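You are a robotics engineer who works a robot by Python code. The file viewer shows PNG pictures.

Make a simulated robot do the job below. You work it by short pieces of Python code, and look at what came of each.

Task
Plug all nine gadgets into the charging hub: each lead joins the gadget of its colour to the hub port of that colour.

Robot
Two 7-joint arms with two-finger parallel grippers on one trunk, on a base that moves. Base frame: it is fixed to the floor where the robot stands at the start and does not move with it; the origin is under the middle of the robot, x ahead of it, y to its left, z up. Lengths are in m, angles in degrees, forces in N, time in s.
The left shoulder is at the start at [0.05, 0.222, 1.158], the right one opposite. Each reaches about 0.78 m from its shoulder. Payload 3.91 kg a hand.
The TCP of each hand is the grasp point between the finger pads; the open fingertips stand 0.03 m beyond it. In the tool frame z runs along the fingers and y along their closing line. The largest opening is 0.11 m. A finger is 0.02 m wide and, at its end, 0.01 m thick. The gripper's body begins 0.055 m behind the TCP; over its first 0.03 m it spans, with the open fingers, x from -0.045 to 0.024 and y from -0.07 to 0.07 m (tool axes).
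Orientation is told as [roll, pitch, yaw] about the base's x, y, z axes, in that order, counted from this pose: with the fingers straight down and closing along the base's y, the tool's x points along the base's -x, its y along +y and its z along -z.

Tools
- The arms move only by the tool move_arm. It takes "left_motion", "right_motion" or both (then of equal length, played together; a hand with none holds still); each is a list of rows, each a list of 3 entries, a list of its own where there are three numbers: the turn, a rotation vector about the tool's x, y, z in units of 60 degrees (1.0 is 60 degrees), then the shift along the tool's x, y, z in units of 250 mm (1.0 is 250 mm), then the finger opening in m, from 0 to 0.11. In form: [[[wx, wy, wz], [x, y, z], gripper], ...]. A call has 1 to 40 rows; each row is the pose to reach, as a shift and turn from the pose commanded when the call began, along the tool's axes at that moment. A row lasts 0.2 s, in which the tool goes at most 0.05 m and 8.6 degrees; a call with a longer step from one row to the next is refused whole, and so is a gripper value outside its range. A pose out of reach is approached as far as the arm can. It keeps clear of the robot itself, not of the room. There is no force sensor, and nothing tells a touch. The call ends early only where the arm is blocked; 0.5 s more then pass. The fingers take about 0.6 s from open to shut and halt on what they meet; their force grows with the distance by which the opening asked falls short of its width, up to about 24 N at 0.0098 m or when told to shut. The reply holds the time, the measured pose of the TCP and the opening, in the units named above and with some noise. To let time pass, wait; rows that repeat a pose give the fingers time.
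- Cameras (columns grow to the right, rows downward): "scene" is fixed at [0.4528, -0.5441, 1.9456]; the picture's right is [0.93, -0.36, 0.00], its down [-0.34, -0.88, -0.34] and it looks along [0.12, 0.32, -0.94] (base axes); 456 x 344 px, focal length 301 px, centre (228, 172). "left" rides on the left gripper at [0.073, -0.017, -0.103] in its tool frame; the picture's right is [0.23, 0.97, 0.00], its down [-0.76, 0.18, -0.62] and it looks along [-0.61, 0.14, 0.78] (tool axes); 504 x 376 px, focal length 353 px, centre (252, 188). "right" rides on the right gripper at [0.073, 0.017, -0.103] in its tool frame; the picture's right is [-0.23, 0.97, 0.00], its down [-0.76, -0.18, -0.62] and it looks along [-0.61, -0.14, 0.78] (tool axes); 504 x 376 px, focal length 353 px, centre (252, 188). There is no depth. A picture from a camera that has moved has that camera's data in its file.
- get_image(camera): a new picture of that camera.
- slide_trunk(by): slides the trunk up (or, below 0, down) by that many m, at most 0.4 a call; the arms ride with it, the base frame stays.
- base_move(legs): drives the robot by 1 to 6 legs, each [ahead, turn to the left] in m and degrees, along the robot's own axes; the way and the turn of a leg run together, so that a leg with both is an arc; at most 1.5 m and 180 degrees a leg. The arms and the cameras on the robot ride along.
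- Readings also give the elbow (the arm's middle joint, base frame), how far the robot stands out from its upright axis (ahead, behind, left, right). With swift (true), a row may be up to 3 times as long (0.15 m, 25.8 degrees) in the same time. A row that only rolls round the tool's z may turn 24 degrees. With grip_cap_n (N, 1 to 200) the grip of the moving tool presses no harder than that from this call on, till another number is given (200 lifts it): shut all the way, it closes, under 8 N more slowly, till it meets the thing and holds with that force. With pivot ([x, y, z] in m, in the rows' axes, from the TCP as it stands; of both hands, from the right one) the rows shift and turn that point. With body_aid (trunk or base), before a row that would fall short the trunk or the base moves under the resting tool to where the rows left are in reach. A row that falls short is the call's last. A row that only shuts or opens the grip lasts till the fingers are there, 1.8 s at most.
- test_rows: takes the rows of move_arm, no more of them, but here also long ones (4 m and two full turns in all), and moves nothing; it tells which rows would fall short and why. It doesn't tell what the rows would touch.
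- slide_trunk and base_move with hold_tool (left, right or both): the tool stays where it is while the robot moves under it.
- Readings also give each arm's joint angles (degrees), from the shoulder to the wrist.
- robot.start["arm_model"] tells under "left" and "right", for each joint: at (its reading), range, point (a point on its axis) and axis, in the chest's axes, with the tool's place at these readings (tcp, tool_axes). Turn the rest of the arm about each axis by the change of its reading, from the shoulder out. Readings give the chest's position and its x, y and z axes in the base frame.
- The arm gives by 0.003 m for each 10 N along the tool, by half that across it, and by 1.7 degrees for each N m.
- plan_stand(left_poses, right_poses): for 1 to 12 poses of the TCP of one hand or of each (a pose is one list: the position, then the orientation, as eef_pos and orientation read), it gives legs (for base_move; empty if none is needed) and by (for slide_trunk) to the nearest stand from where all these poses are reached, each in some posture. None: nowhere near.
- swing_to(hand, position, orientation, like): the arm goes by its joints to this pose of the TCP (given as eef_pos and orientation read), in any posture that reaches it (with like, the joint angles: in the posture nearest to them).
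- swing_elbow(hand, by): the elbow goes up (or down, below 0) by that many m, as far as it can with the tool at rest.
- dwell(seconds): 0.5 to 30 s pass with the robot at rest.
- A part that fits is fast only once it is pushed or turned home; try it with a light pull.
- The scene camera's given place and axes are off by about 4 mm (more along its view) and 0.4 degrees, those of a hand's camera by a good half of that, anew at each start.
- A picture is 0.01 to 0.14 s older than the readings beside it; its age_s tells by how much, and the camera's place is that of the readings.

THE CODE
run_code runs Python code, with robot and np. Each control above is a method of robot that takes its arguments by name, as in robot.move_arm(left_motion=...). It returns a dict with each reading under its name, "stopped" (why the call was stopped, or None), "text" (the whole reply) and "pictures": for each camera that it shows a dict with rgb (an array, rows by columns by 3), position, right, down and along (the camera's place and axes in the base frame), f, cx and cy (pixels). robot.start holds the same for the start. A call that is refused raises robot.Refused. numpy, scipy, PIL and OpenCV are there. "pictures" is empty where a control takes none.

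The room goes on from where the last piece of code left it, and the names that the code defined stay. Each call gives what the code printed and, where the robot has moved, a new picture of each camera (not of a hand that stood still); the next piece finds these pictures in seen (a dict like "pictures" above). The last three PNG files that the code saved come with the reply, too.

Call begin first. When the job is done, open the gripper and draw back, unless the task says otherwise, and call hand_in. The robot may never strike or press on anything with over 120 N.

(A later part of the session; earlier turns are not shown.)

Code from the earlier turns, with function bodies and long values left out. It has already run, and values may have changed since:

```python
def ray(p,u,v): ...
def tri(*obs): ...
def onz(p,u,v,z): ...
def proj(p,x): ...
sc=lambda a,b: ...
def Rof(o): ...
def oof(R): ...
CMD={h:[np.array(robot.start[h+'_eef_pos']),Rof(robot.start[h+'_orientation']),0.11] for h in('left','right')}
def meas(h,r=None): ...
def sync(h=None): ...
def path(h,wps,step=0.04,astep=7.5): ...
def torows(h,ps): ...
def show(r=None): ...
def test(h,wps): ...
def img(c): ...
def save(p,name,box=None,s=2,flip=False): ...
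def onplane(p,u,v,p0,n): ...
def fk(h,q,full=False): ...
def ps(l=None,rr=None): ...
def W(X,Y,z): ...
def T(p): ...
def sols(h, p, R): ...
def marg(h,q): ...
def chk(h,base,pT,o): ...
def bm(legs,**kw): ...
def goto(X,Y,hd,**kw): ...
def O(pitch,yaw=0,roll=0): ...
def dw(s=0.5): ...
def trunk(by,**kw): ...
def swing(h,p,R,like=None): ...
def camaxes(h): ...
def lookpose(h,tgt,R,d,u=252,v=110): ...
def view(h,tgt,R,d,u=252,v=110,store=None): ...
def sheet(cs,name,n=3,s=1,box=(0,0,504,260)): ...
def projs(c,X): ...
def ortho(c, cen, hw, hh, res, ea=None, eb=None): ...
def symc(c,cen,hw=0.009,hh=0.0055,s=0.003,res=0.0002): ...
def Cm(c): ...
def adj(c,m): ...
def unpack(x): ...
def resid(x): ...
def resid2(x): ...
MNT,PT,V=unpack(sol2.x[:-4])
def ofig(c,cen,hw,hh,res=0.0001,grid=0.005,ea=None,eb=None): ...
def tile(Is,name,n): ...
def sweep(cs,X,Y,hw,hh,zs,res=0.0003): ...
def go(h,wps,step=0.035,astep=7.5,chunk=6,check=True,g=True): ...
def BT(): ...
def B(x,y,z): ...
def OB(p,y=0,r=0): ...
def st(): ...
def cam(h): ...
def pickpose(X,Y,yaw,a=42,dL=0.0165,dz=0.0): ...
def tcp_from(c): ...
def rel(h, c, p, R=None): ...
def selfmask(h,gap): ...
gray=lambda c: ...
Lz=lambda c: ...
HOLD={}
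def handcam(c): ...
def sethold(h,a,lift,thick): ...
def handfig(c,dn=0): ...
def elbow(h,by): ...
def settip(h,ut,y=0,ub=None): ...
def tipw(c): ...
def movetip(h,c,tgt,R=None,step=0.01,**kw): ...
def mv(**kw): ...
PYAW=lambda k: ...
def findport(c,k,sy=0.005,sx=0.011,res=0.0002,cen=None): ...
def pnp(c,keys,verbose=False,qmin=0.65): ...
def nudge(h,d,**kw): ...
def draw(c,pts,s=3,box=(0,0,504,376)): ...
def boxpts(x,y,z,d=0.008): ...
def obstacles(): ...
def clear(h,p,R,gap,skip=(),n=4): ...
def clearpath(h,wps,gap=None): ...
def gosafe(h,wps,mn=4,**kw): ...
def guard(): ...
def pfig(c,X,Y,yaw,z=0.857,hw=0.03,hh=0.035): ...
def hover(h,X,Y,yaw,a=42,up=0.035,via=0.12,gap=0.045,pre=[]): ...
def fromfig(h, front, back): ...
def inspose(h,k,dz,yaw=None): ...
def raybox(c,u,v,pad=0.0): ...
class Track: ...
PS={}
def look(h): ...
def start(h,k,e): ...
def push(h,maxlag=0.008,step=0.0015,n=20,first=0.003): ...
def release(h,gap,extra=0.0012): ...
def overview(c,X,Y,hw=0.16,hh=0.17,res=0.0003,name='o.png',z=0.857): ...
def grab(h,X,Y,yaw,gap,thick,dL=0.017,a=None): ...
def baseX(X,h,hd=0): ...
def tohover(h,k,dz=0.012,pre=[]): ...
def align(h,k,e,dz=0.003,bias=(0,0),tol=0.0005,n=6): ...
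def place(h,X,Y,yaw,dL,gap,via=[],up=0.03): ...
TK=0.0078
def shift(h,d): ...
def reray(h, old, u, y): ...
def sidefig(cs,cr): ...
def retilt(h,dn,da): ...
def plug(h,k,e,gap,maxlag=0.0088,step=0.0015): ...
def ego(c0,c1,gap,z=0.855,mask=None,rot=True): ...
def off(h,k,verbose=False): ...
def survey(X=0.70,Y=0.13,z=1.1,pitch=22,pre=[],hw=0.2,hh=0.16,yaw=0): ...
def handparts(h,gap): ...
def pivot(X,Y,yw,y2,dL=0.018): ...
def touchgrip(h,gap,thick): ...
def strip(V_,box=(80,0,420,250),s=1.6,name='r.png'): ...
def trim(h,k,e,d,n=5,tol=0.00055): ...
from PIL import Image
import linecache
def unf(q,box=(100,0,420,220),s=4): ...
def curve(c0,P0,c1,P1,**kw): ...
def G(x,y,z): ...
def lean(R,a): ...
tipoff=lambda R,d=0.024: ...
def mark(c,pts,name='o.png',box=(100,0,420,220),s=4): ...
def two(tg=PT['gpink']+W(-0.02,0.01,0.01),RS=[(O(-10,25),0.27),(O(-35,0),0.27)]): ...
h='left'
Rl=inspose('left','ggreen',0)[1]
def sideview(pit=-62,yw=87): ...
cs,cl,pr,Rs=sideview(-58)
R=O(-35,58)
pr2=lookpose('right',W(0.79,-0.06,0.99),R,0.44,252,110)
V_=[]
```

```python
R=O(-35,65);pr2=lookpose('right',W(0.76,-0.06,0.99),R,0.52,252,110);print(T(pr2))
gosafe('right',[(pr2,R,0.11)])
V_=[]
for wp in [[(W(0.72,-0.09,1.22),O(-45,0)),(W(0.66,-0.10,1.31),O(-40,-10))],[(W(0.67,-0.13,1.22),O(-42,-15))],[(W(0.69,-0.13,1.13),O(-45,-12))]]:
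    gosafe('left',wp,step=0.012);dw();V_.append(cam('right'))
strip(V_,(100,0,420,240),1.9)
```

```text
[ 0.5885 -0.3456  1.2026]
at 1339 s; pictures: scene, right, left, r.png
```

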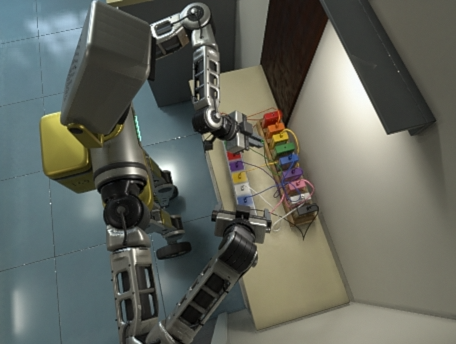

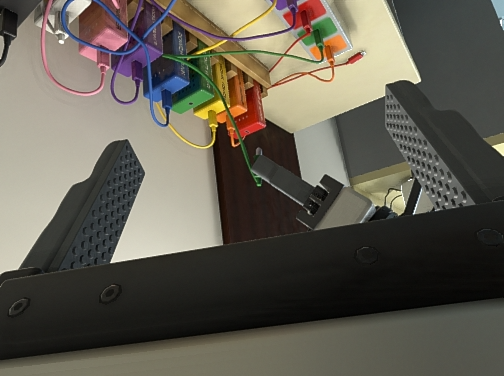

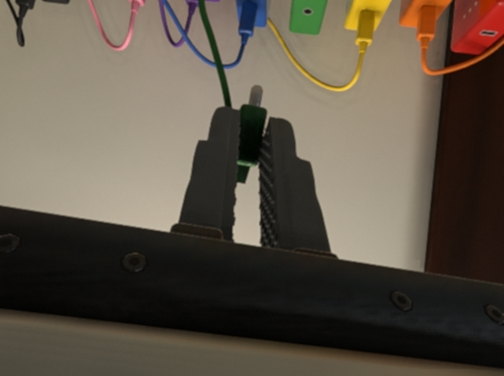

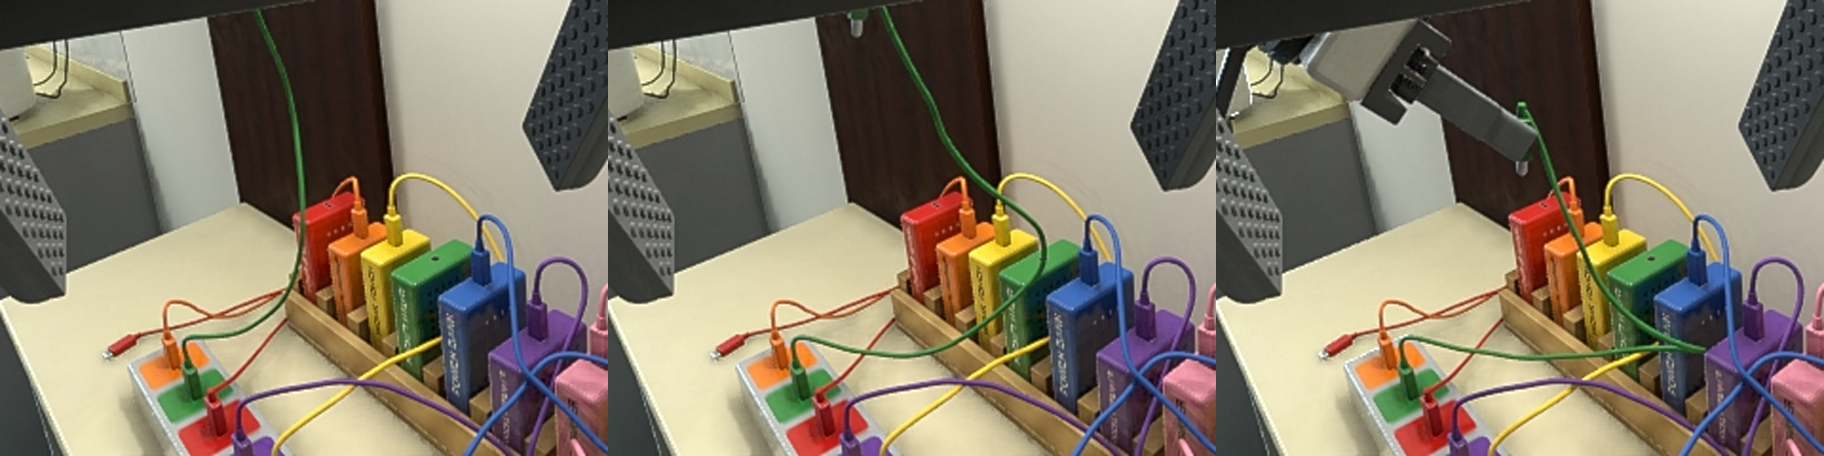

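```python
V_=[]
for wp in [[(W(0.74,-0.11,1.10),O(-50,-5))],[(W(0.785,-0.11,1.075),Rl)]]:
    gosafe('left',wp,step=0.012);dw();V_.append(cam('right'))
e=tohover('left','ggreen',dz=0.016);V_.append(cam('right'))
strip(V_,(130,10,330,190),3)
```

```text
seated clearance [(3.8, 'fing', 'ggreen'), (12.5, 'fing', 'gblue'), (14.5, 'fing', 'gyellow'), (17.5, 'fing', 'pluggyellow')]
ggreen [1.8 0.4 0. ] 0.67
  tip [ 1.3  -1.84 13.89] ori [ -0.4 -52.8   0.2] [('ggreen', 0.0)]
left [ 0.7999 -0.1174  1.0261] [ -0.4 -52.8   0.1] 0.0109 [89.4, 3.0, -108.5, 90.2, 34.5, -76.5, 103.5] elb [0.6165 0.1526 1.2352]
right [ 0.5859 -0.3453  1.2   ] [ -0.1 -35.3  65.1] 0.1098 [88.1, 95.4, -62.4, 127.8, 123.4, -78.7, -28.2] elb [ 0.3069 -0.5856  1.253 ]
base [ 0.2712 -0.0614  0.    ] chest z 1.2424 t 1344.3
at 1344 s; pictures: scene, left, o.png, r.png
```

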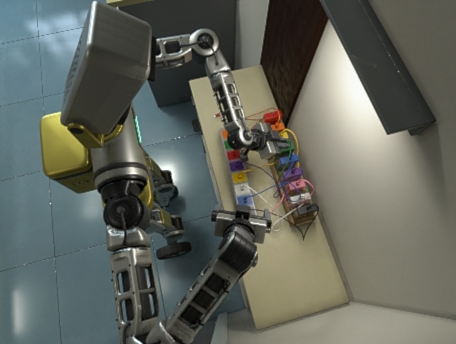

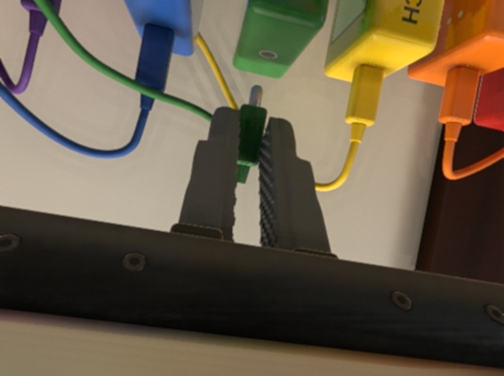

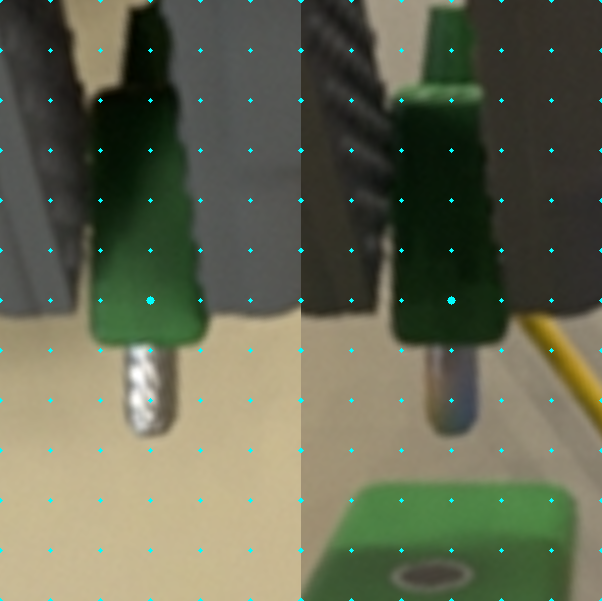

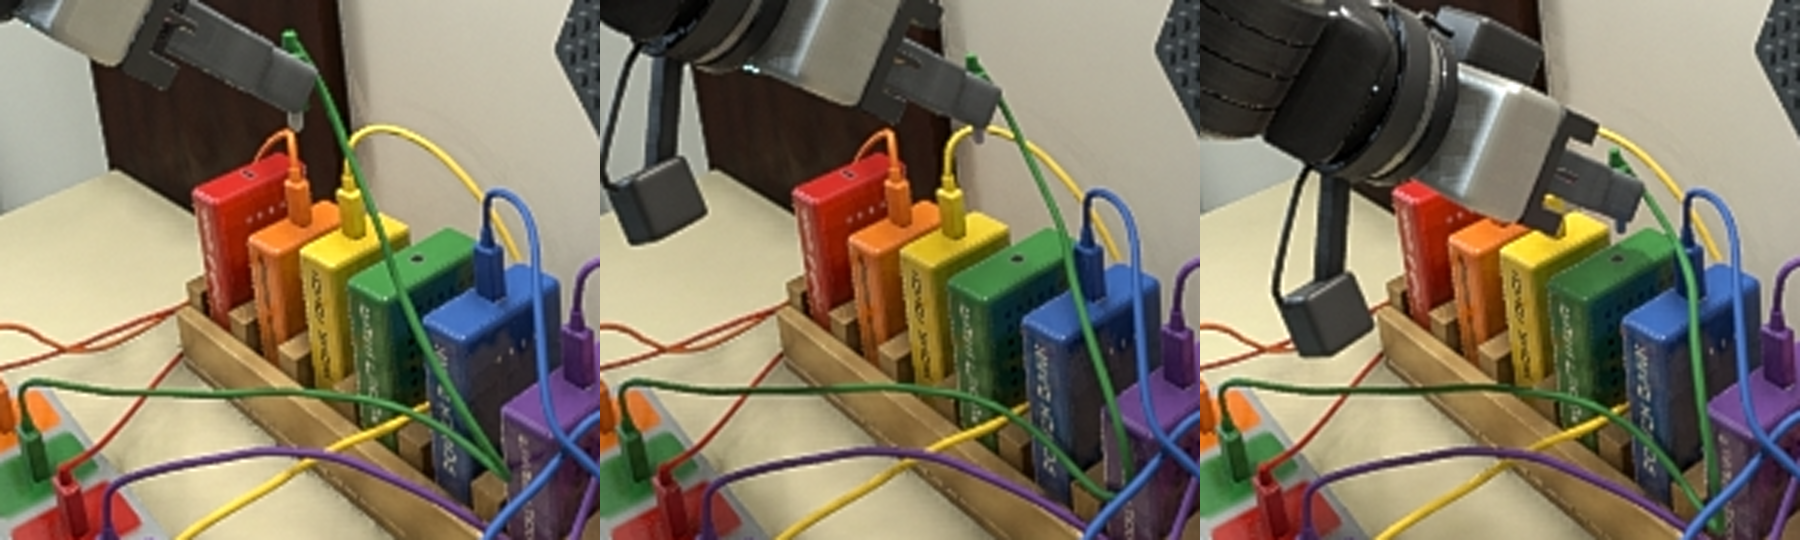

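```python
e,d=align('left','ggreen',e)
e,d=trim('left','ggreen',e,d)
R=O(-25,75);pr2=lookpose('right',PT['ggreen'],R,0.30,252,100);print(T(pr2),clear('right',pr2,R,0.06,n=2),test('right',[(pr2,R,0.06)]))
save(e,'r.png',(20,0,500,200),3,True)
```

```text
tip [-0.48  1.45  4.79] ori [  0.4 -52.8  -1. ] [('ggreen', 0.0)]
  tip [-0.17  1.32  3.57] ori [  0.5 -52.9  -1.1] [('ggreen', 0.01)]
  tip [-0.43  0.16  3.51] ori [  0.5 -53.   -1.2] [('ggreen', 0.01)]
[ 0.7828 -0.2252  1.1055] [(40.6, 'rail', 'wall'), (49.2, 'fing', 'wall')] every row is in reach
at 1348 s; pictures: scene, left, r.png
```

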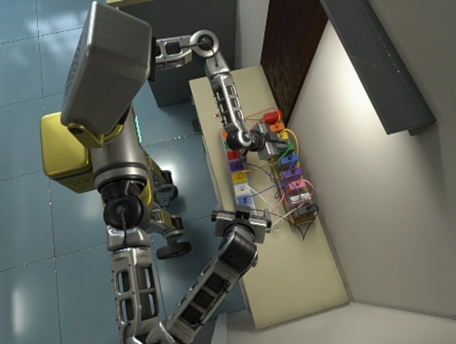

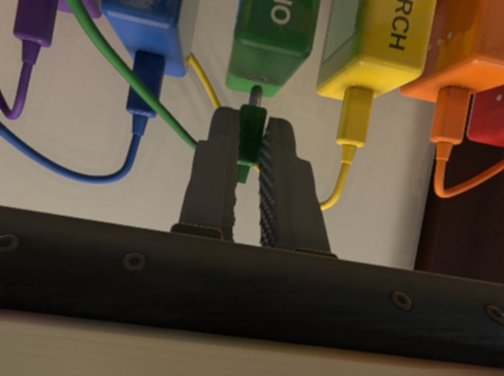

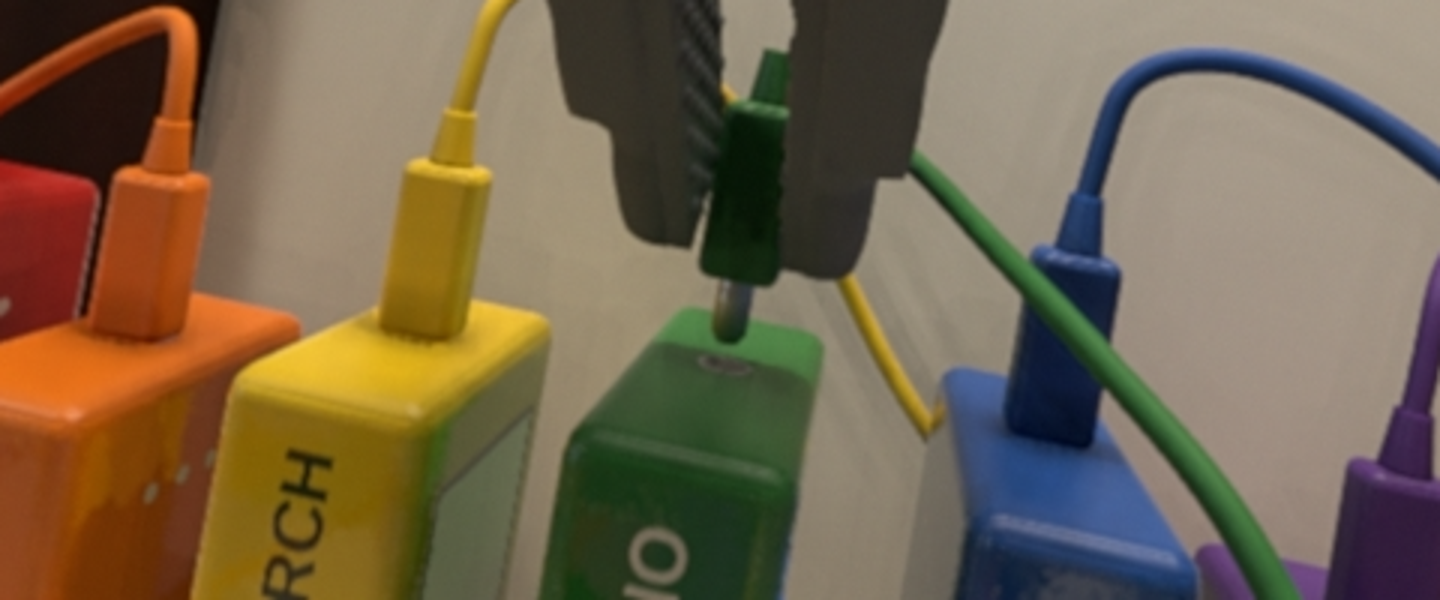

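```python
R=O(-28,72);pr2=lookpose('right',PT['ggreen'],R,0.32,252,100);print(T(pr2))
gosafe('right',[(W(0.70,-0.32,1.17),R,0.06),(pr2,R)],step=0.025);dw();cs=cam('right')
def sidechk(cs,k):
    I=ofig(cs,PT[k]+[0,0,0.006],0.02,0.02,0.00006,0.005,W(1,0,0),np.array([0,0,-1.]));Image.fromarray(I).save('o.png')
sidechk(cs,'ggreen');e,d=off('left','ggreen')
```

```text
[ 0.7684 -0.2437  1.1116]
  tip [ 0.13 -0.31  5.92] ori [  0.5 -53.   -1.2] []
at 1351 s; pictures: scene, right, o.png
```

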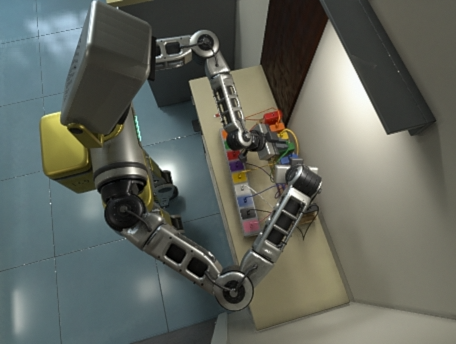

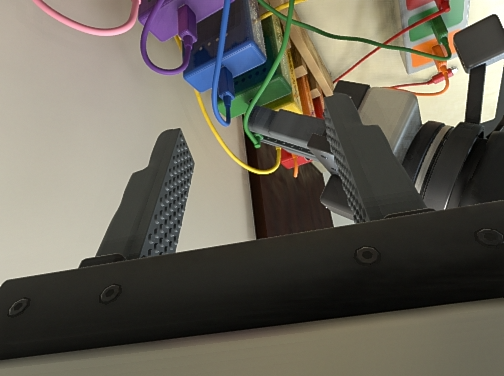

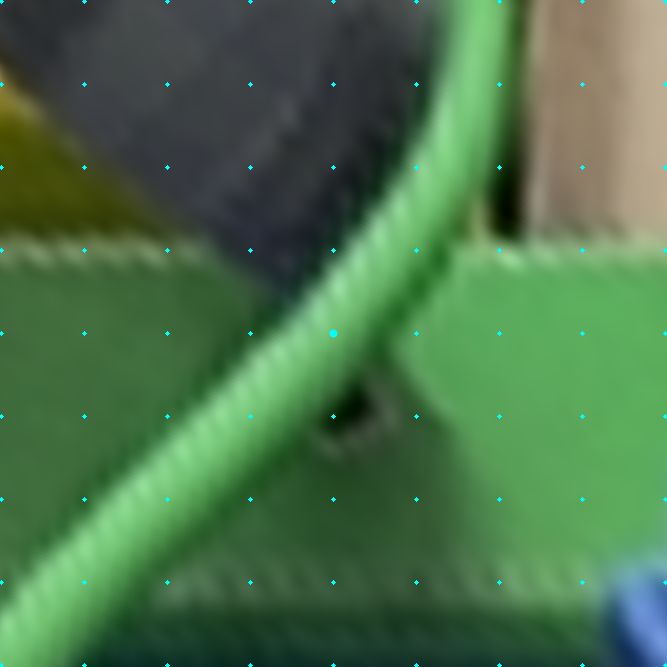

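```python
gosafe('right',[(W(0.70,-0.32,1.17),R,0.06),(W(0.60,-0.33,1.19),O(-10,20),0.03)],step=0.025);dw()
e,d=off('left','ggreen',True)
e,d=trim('left','ggreen',e,d)
sheet([e],'r.png',1,7,(190,30,320,150))
```

```text
ggreen [7.1 0.1 0. ] 0.58
  tip [ 0.35 -0.18  1.5 ] ori [  0.5 -53.   -1.1] [('ggreen', 0.01)]
at 1356 s; pictures: scene, right, r.png
```

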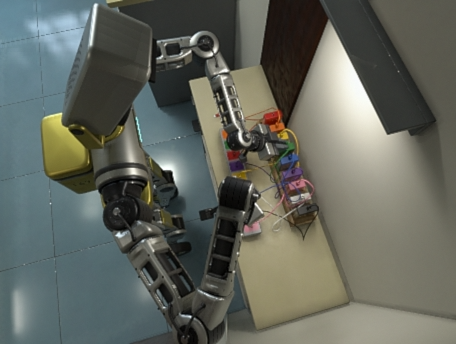

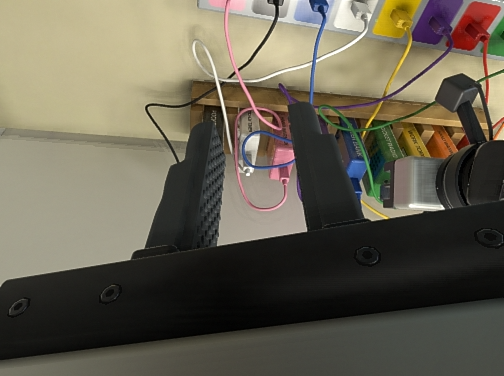

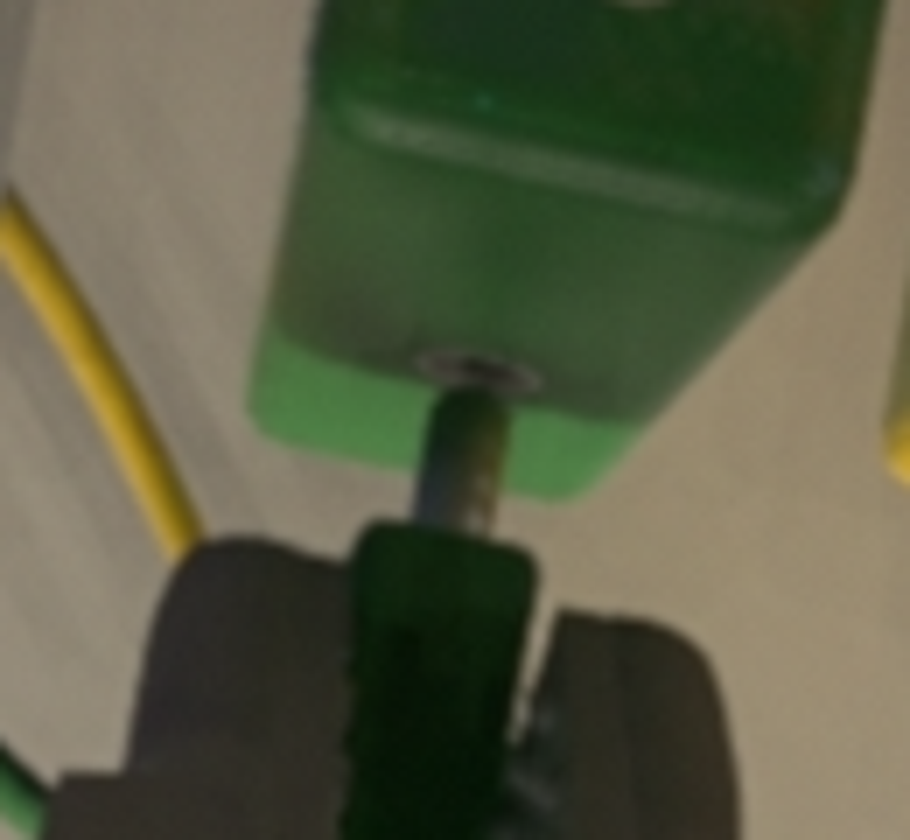

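```python
ok=plug('left','ggreen',e,0.019,step=0.0014)
```

```text
cmd 0.1 tip [ 0.27 -0.19  1.47] ori [  0.5 -52.9  -1.1] 106
  cmd -1.3 tip [ 0.29 -0.11  2.06] ori [  0.4 -53.   -1. ] 83
  cmd -2.7 tip [ 0.38 -0.06  0.56] ori [  0.3 -53.   -1. ] 40
  cmd -4.1 tip [ 0.28 -0.13 -0.49] ori [  0.5 -53.1  -1.1] 103
  cmd -5.5 tip [ 0.31 -0.14 -1.48] ori [  0.4 -53.1  -1.1] 96
  cmd -6.9 tip [ 0.33 -0.13 -1.97] ori [  0.4 -53.3  -1.1] 74
  cmd -8.3 tip [ 0.34 -0.09 -2.43] ori [  0.3 -53.4  -1. ] 65
  cmd -9.7 tip [ 0.34 -0.1  -3.1 ] ori [  0.3 -53.4  -1. ] 67
  cmd -11.1 tip [ 0.38 -0.14 -3.54] ori [  0.2 -53.4  -1. ] 64
  cmd -12.5 tip [ 0.29 -0.15 -4.3 ] ori [  0.3 -53.3  -0.9] 62
  cmd -13.9 tip [ 0.4  -0.17 -6.57] ori [  0.3 -53.2  -1. ] 51
  cmd -15.3 tip [ 0.31 -0.17 -6.95] ori [  0.2 -53.7  -0.8] 55
  cmd -16.7 tip [ 0.32 -0.24 -8.29] ori [  0.3 -52.9  -1. ] 58
  cmd -18.1 tip [ 0.39 -0.32 -8.56] ori [  0.2 -52.9  -1. ] 43
depth 8.56 of 9.5 lag 9.5 False
at 1363 s; pictures: scene, left, r.png
```

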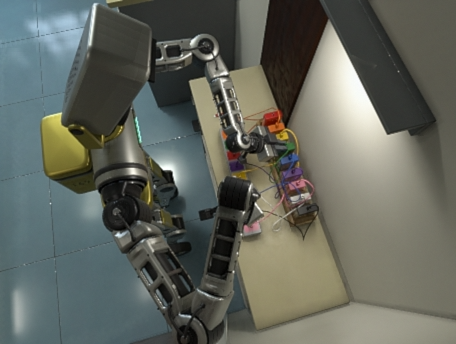

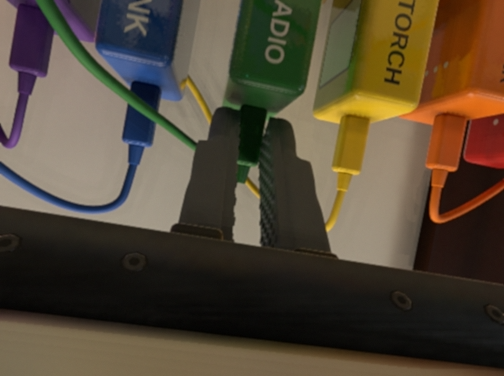

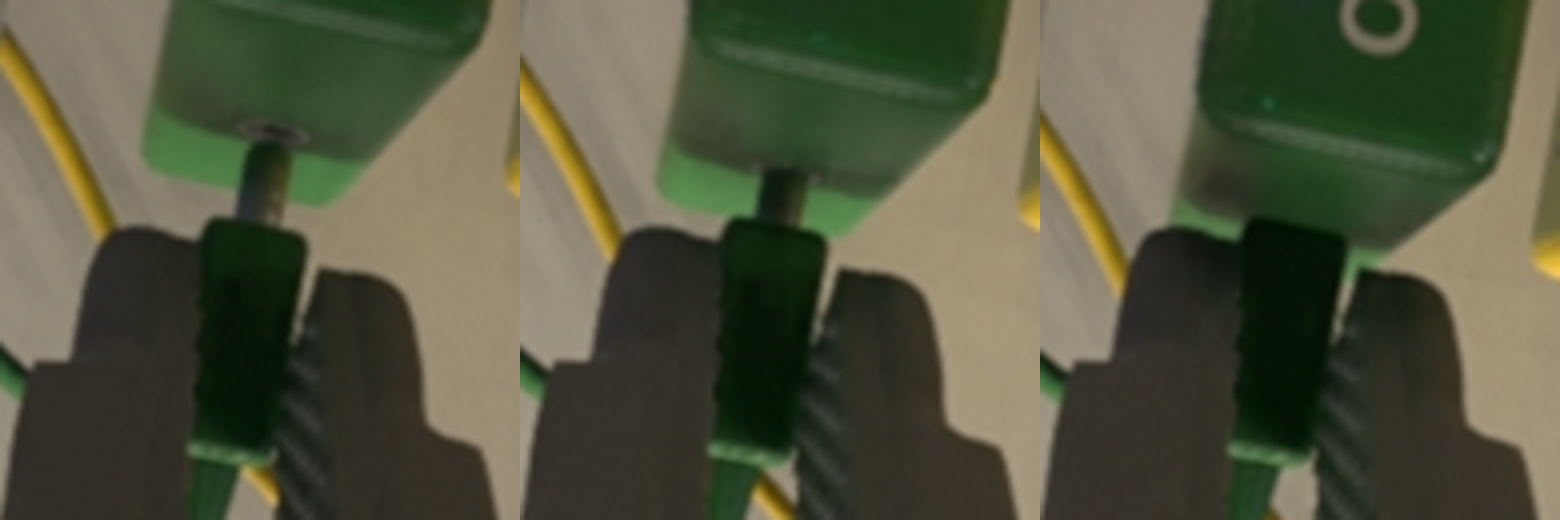

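```python
shift('left',[0,0,-0.0013]);shift('left',[0,0,-0.0013])
sheet([PS['left']['log'][-3],PS['left']['log'][-1]],'r.png',2,6,(190,50,320,180))
```

```text
cmd -19.4 tip [ 0.37 -0.32 -8.55] ori [  0.1 -53.   -0.9] 37
  cmd -20.7 tip [ 0.44 -0.23 -8.55] ori [  0.2 -53.3  -0.9] 45
at 1364 s; pictures: scene, r.png
```

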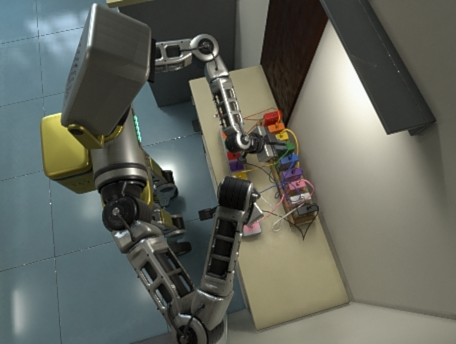

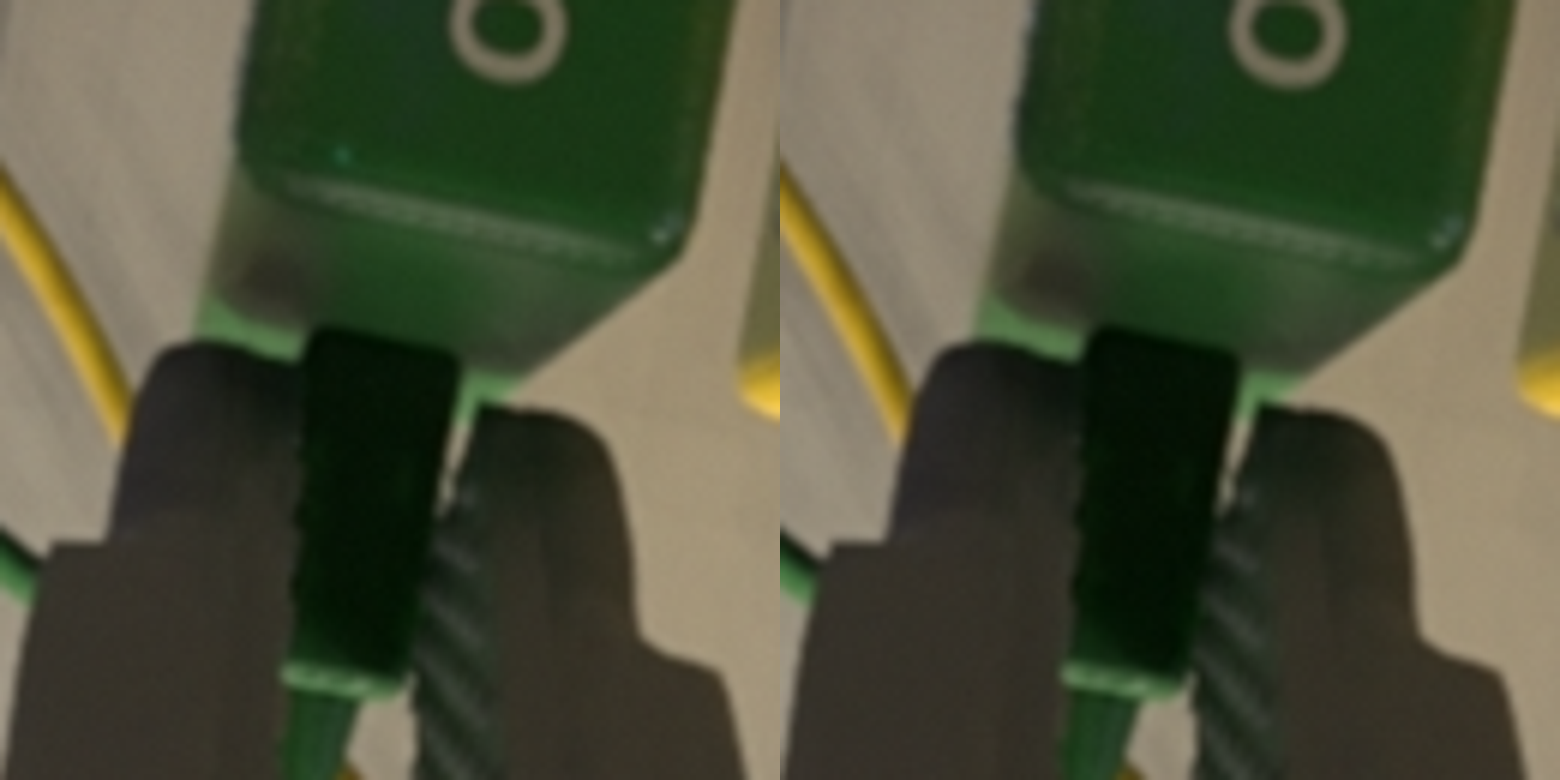

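```python
PS['left']['zc']+=0.0025
release('left',0.019,0)
```

```text
cmd -10.8 tip [ 0.34 -0.36 -8.55] ori [  0.4 -53.5  -1. ] 49
at 1369 s; pictures: scene, left, r.png
```

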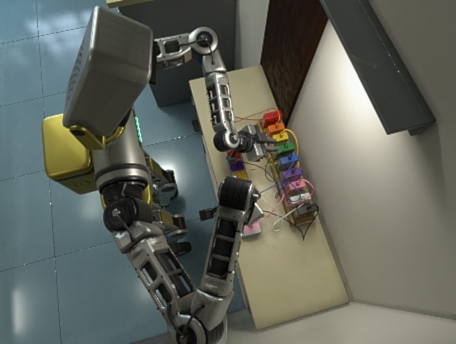

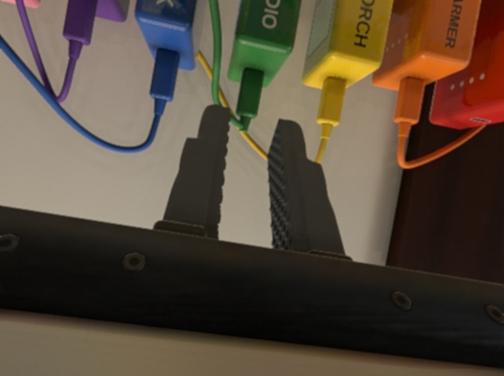

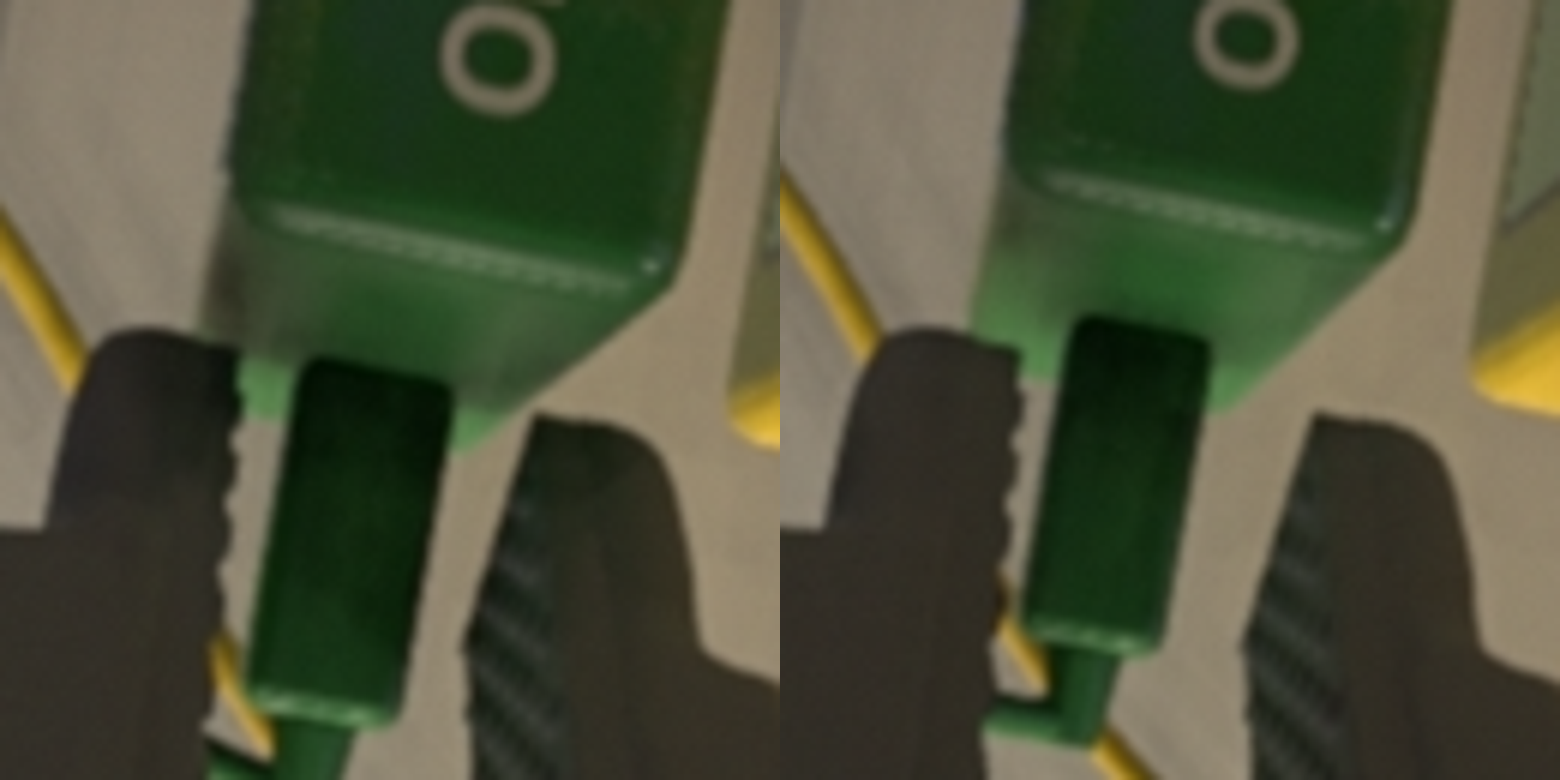

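```python
gosafe('left',[(W(0.72,-0.09,1.10),O(-45,0)),(W(0.66,0.12,1.16),O(-10,0)),(W(0.64,0.24,1.18),O(0,0))],step=0.025)
V2=two(PT['gred']+W(0,0,0.01),[(O(-10,55),0.27),(O(-40,20),0.27)])
```

```text
at 1382 s; pictures: scene, right, left, v0.png, v1.png
```

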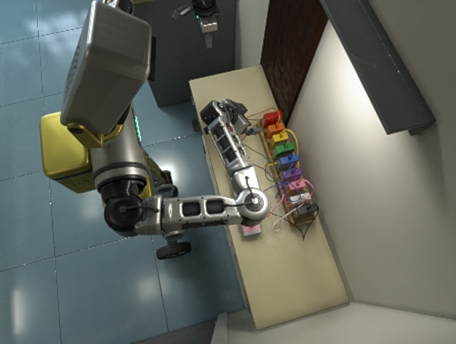

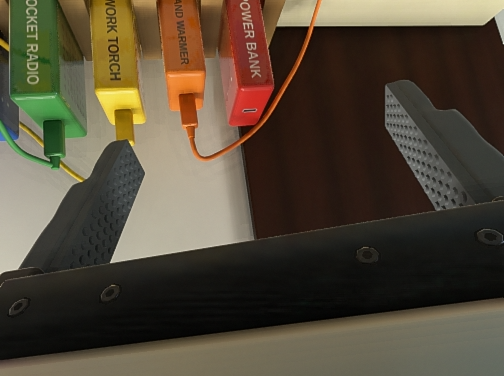

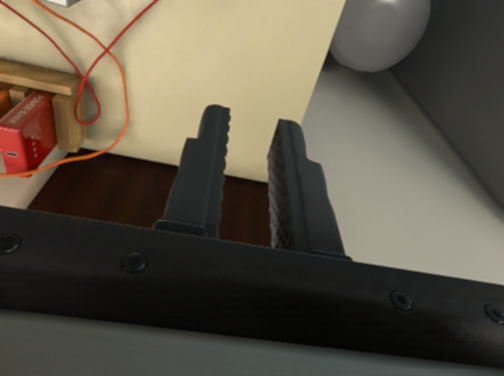

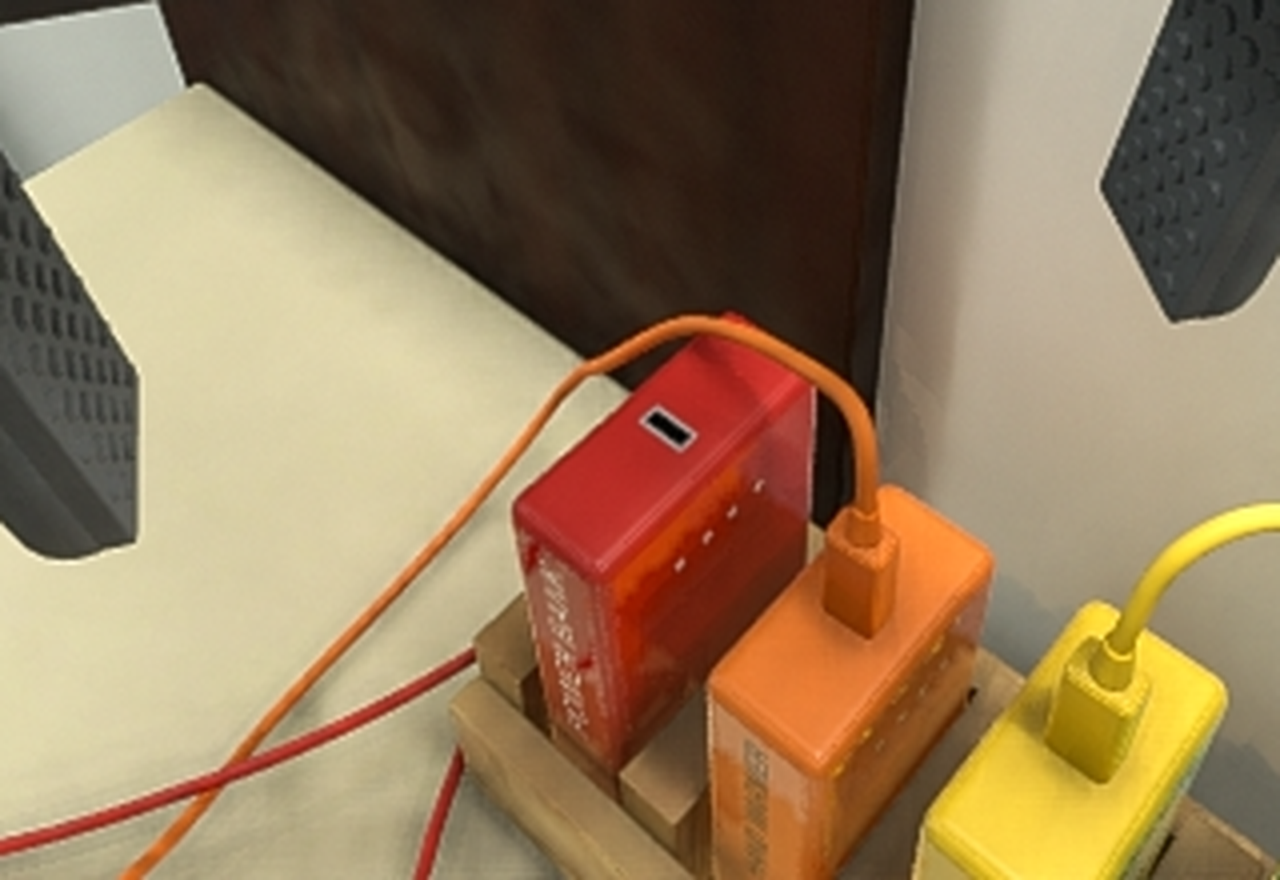

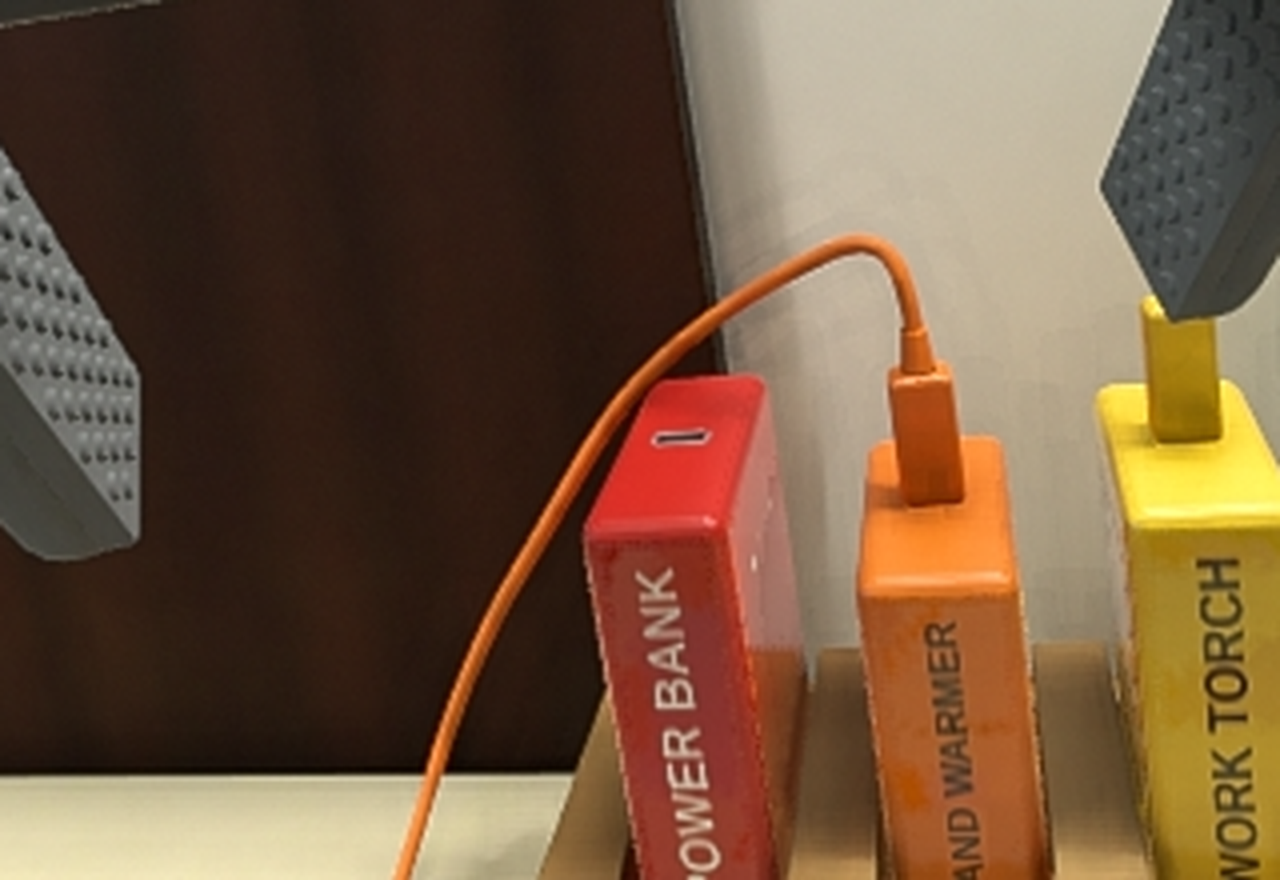

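```python
gosafe('right',[(W(0.62,-0.2,1.16),O(-10,20),0.06),(W(0.60,-0.33,1.17),O(0),0.03)])
hover('left',0.6313,0.1406,8.8,gap=0.04)
```

```text
grasp clearance [(38.4, 'box', 'table'), (45.8, 'flange', 'wall'), (47.5, 'rail', 'hub'), (53.2, 'rail', 'table')]
left [0.6607 0.1437 0.9148] [-0.1 41.8  8.8] 0.04 [72.5, 34.2, -97.6, 69.0, 111.3, -99.2, 42.7] elb [0.5614 0.3103 1.1649]
right [ 0.5986 -0.3299  1.1693] [ 0.  -0.1 -0. ] 0.0296 [94.7, 68.1, -69.4, 124.9, 106.2, -109.0, 60.1] elb [ 0.446  -0.5551  1.26  ]
base [ 0.2712 -0.0614  0.    ] chest z 1.2429 t 1388.8
at 1389 s; pictures: scene, right, left, o.png
```

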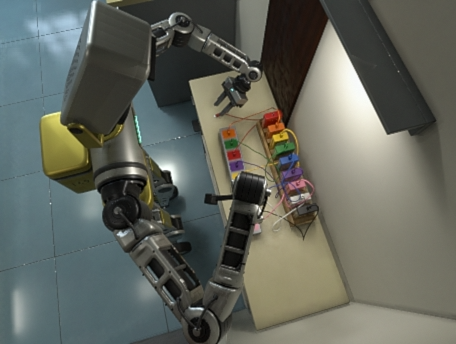

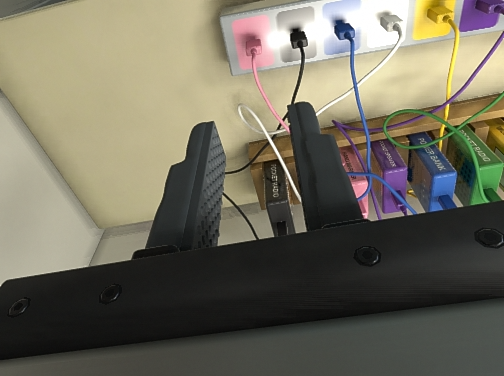

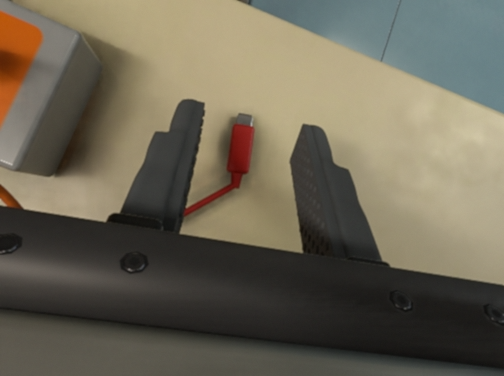

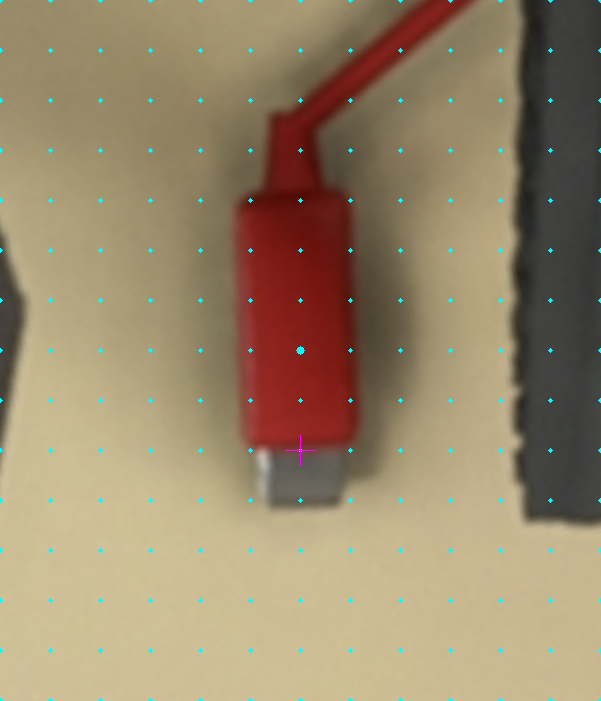

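```python
h='left'
grab(h,*fromfig(h,(301,446),(293,194)),0.021,TK,dL=0.0175)
```

```text
[ 0.6317  0.1406 10.6183] [(38.4, 'box', 'table'), (45.4, 'flange', 'wall'), (50.3, 'rail', 'hub'), (53.2, 'rail', 'table')]
descent [851.7 850.9 849.2 850.2 850.2] 21
gap 0.0111 lift 0 a 41.92007754198298 ori [-0.1556 41.9182  4.2574]
gap 0.011
at 1397 s; pictures: scene, left, o.png
```

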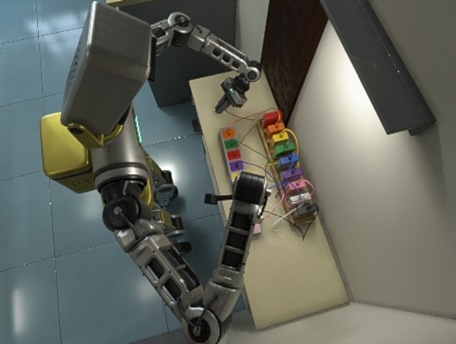

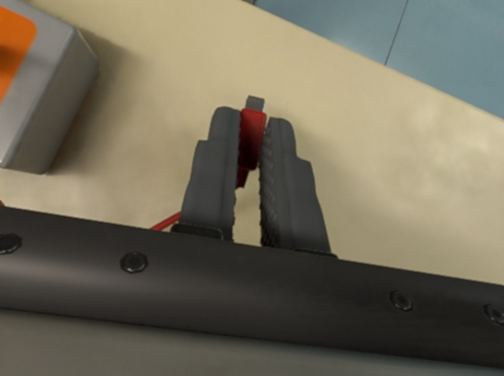

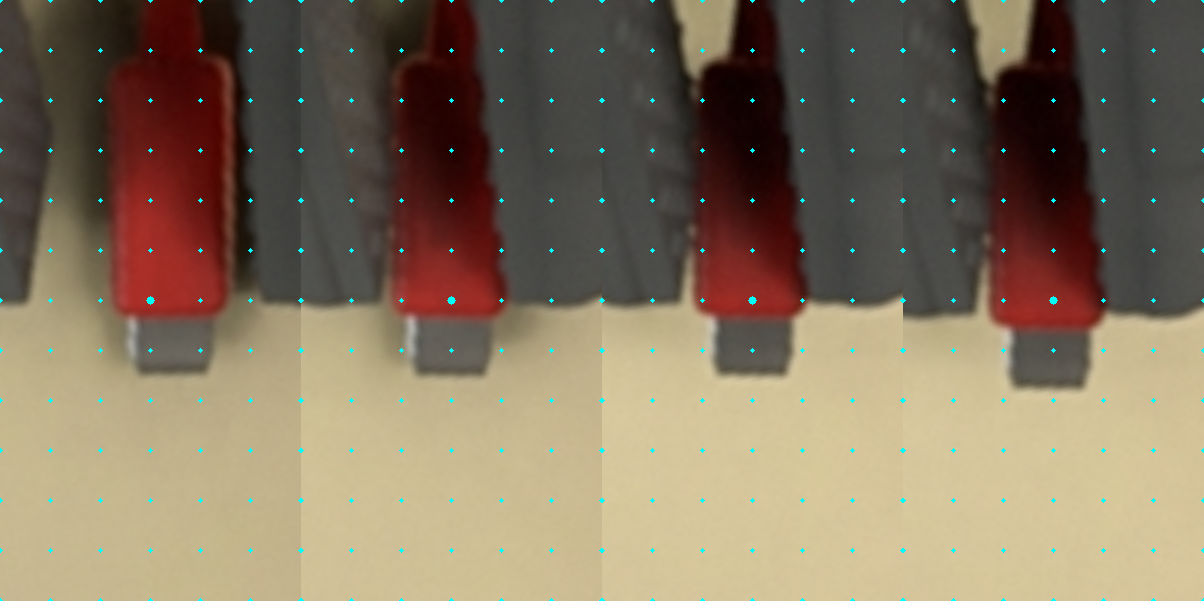

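```python
settip('left',0.0233,0.00065,0.0167)
Rl=inspose('left','gred',0)[1]
gosafe('left',[(W(0.66,0.145,1.00),O(28,5)),(W(0.68,0.15,1.09),O(-15,0)),(W(0.73,0.15,1.12),Rl)],step=0.015,astep=6);dw()
cs,cl,pr,Rs=sideview(-58);st()
```

```text
[0.7445 0.0411 1.1431]
left [0.7306 0.1499 1.1191] [  0.  -48.2  -0.4] 0.011 [93.8, 62.9, -92.0, 132.6, 45.9, -74.4, 75.8] elb [0.4692 0.4131 1.2488]
right [0.7419 0.0416 1.1439] [ -0.5 -57.8  87.6] 0.0603 [72.9, 17.8, -65.2, 88.4, 95.8, -54.8, -26.8] elb [ 0.5949 -0.3584  1.1611]
base [ 0.2712 -0.0614  0.    ] chest z 1.2382 t 1410.4
at 1410 s; pictures: scene, right, left, o.png
```

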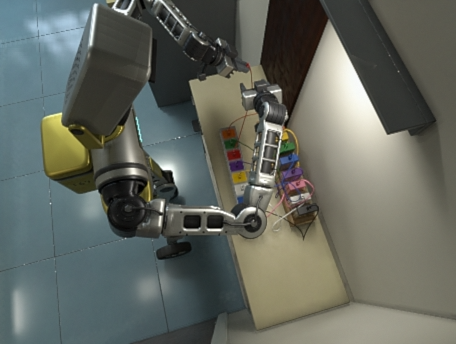

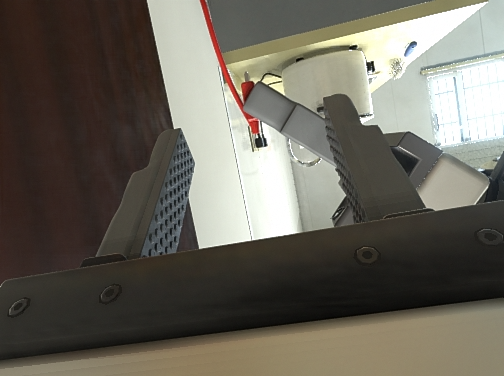

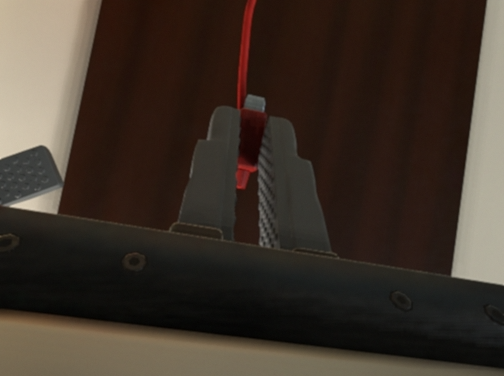

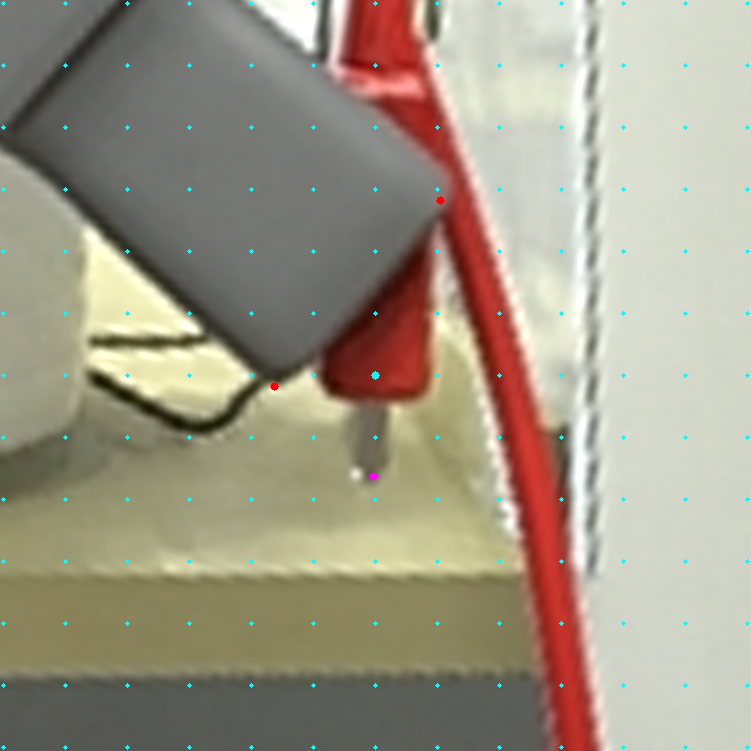

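```python
retilt('left',0.0008,1.3);Rl=inspose('left','gred',0)[1]
R=O(-35,58);pr2=lookpose('right',W(0.80,0.04,0.98),R,0.46,252,110);print(T(pr2))
gosafe('right',[(pr+W(-0.06,-0.10,0.03),Rs,0.06),(pr2,R,0.11)])
V_=[]
for wp in [(W(0.77,0.11,1.08),Rl),(W(0.795,0.055,1.06),Rl)]:
    gosafe('left',[wp],step=0.012);dw();V_.append(cam('right'))
e=tohover('left','gred',dz=0.014);V_.append(cam('right'))
strip(V_,(150,10,350,190),3)
```

```text
0.02313466034224895 0.016534660342248948
[ 0.6275 -0.1816  1.1631]
seated clearance [(-0.4, 'fing', 'gred'), (17.1, 'fing', 'pluggorange'), (18.3, 'fing', 'gorange'), (49.3, 'fing', 'wall')]
gred [ 8.5 -0.2  0. ] 0.73
  tip [ 2.25 -0.91 11.66] ori [ -0.4 -49.4  -0.1] [('gred', 0.01)]
left [0.8011 0.0217 1.0199] [ -0.4 -49.4   0.1] 0.011 [80.8, 31.0, -97.5, 107.6, 28.4, -74.4, 89.1] elb [0.5806 0.2953 1.1935]
right [ 0.6277 -0.1804  1.1621] [ -0.1 -35.4  58.1] 0.1102 [81.6, 59.6, -61.4, 134.6, 91.5, -74.4, 17.8] elb [ 0.4857 -0.5348  1.2229]
base [ 0.2712 -0.0614  0.    ] chest z 1.2394 t 1419.5
at 1419 s; pictures: scene, right, left, o.png, r.png
```

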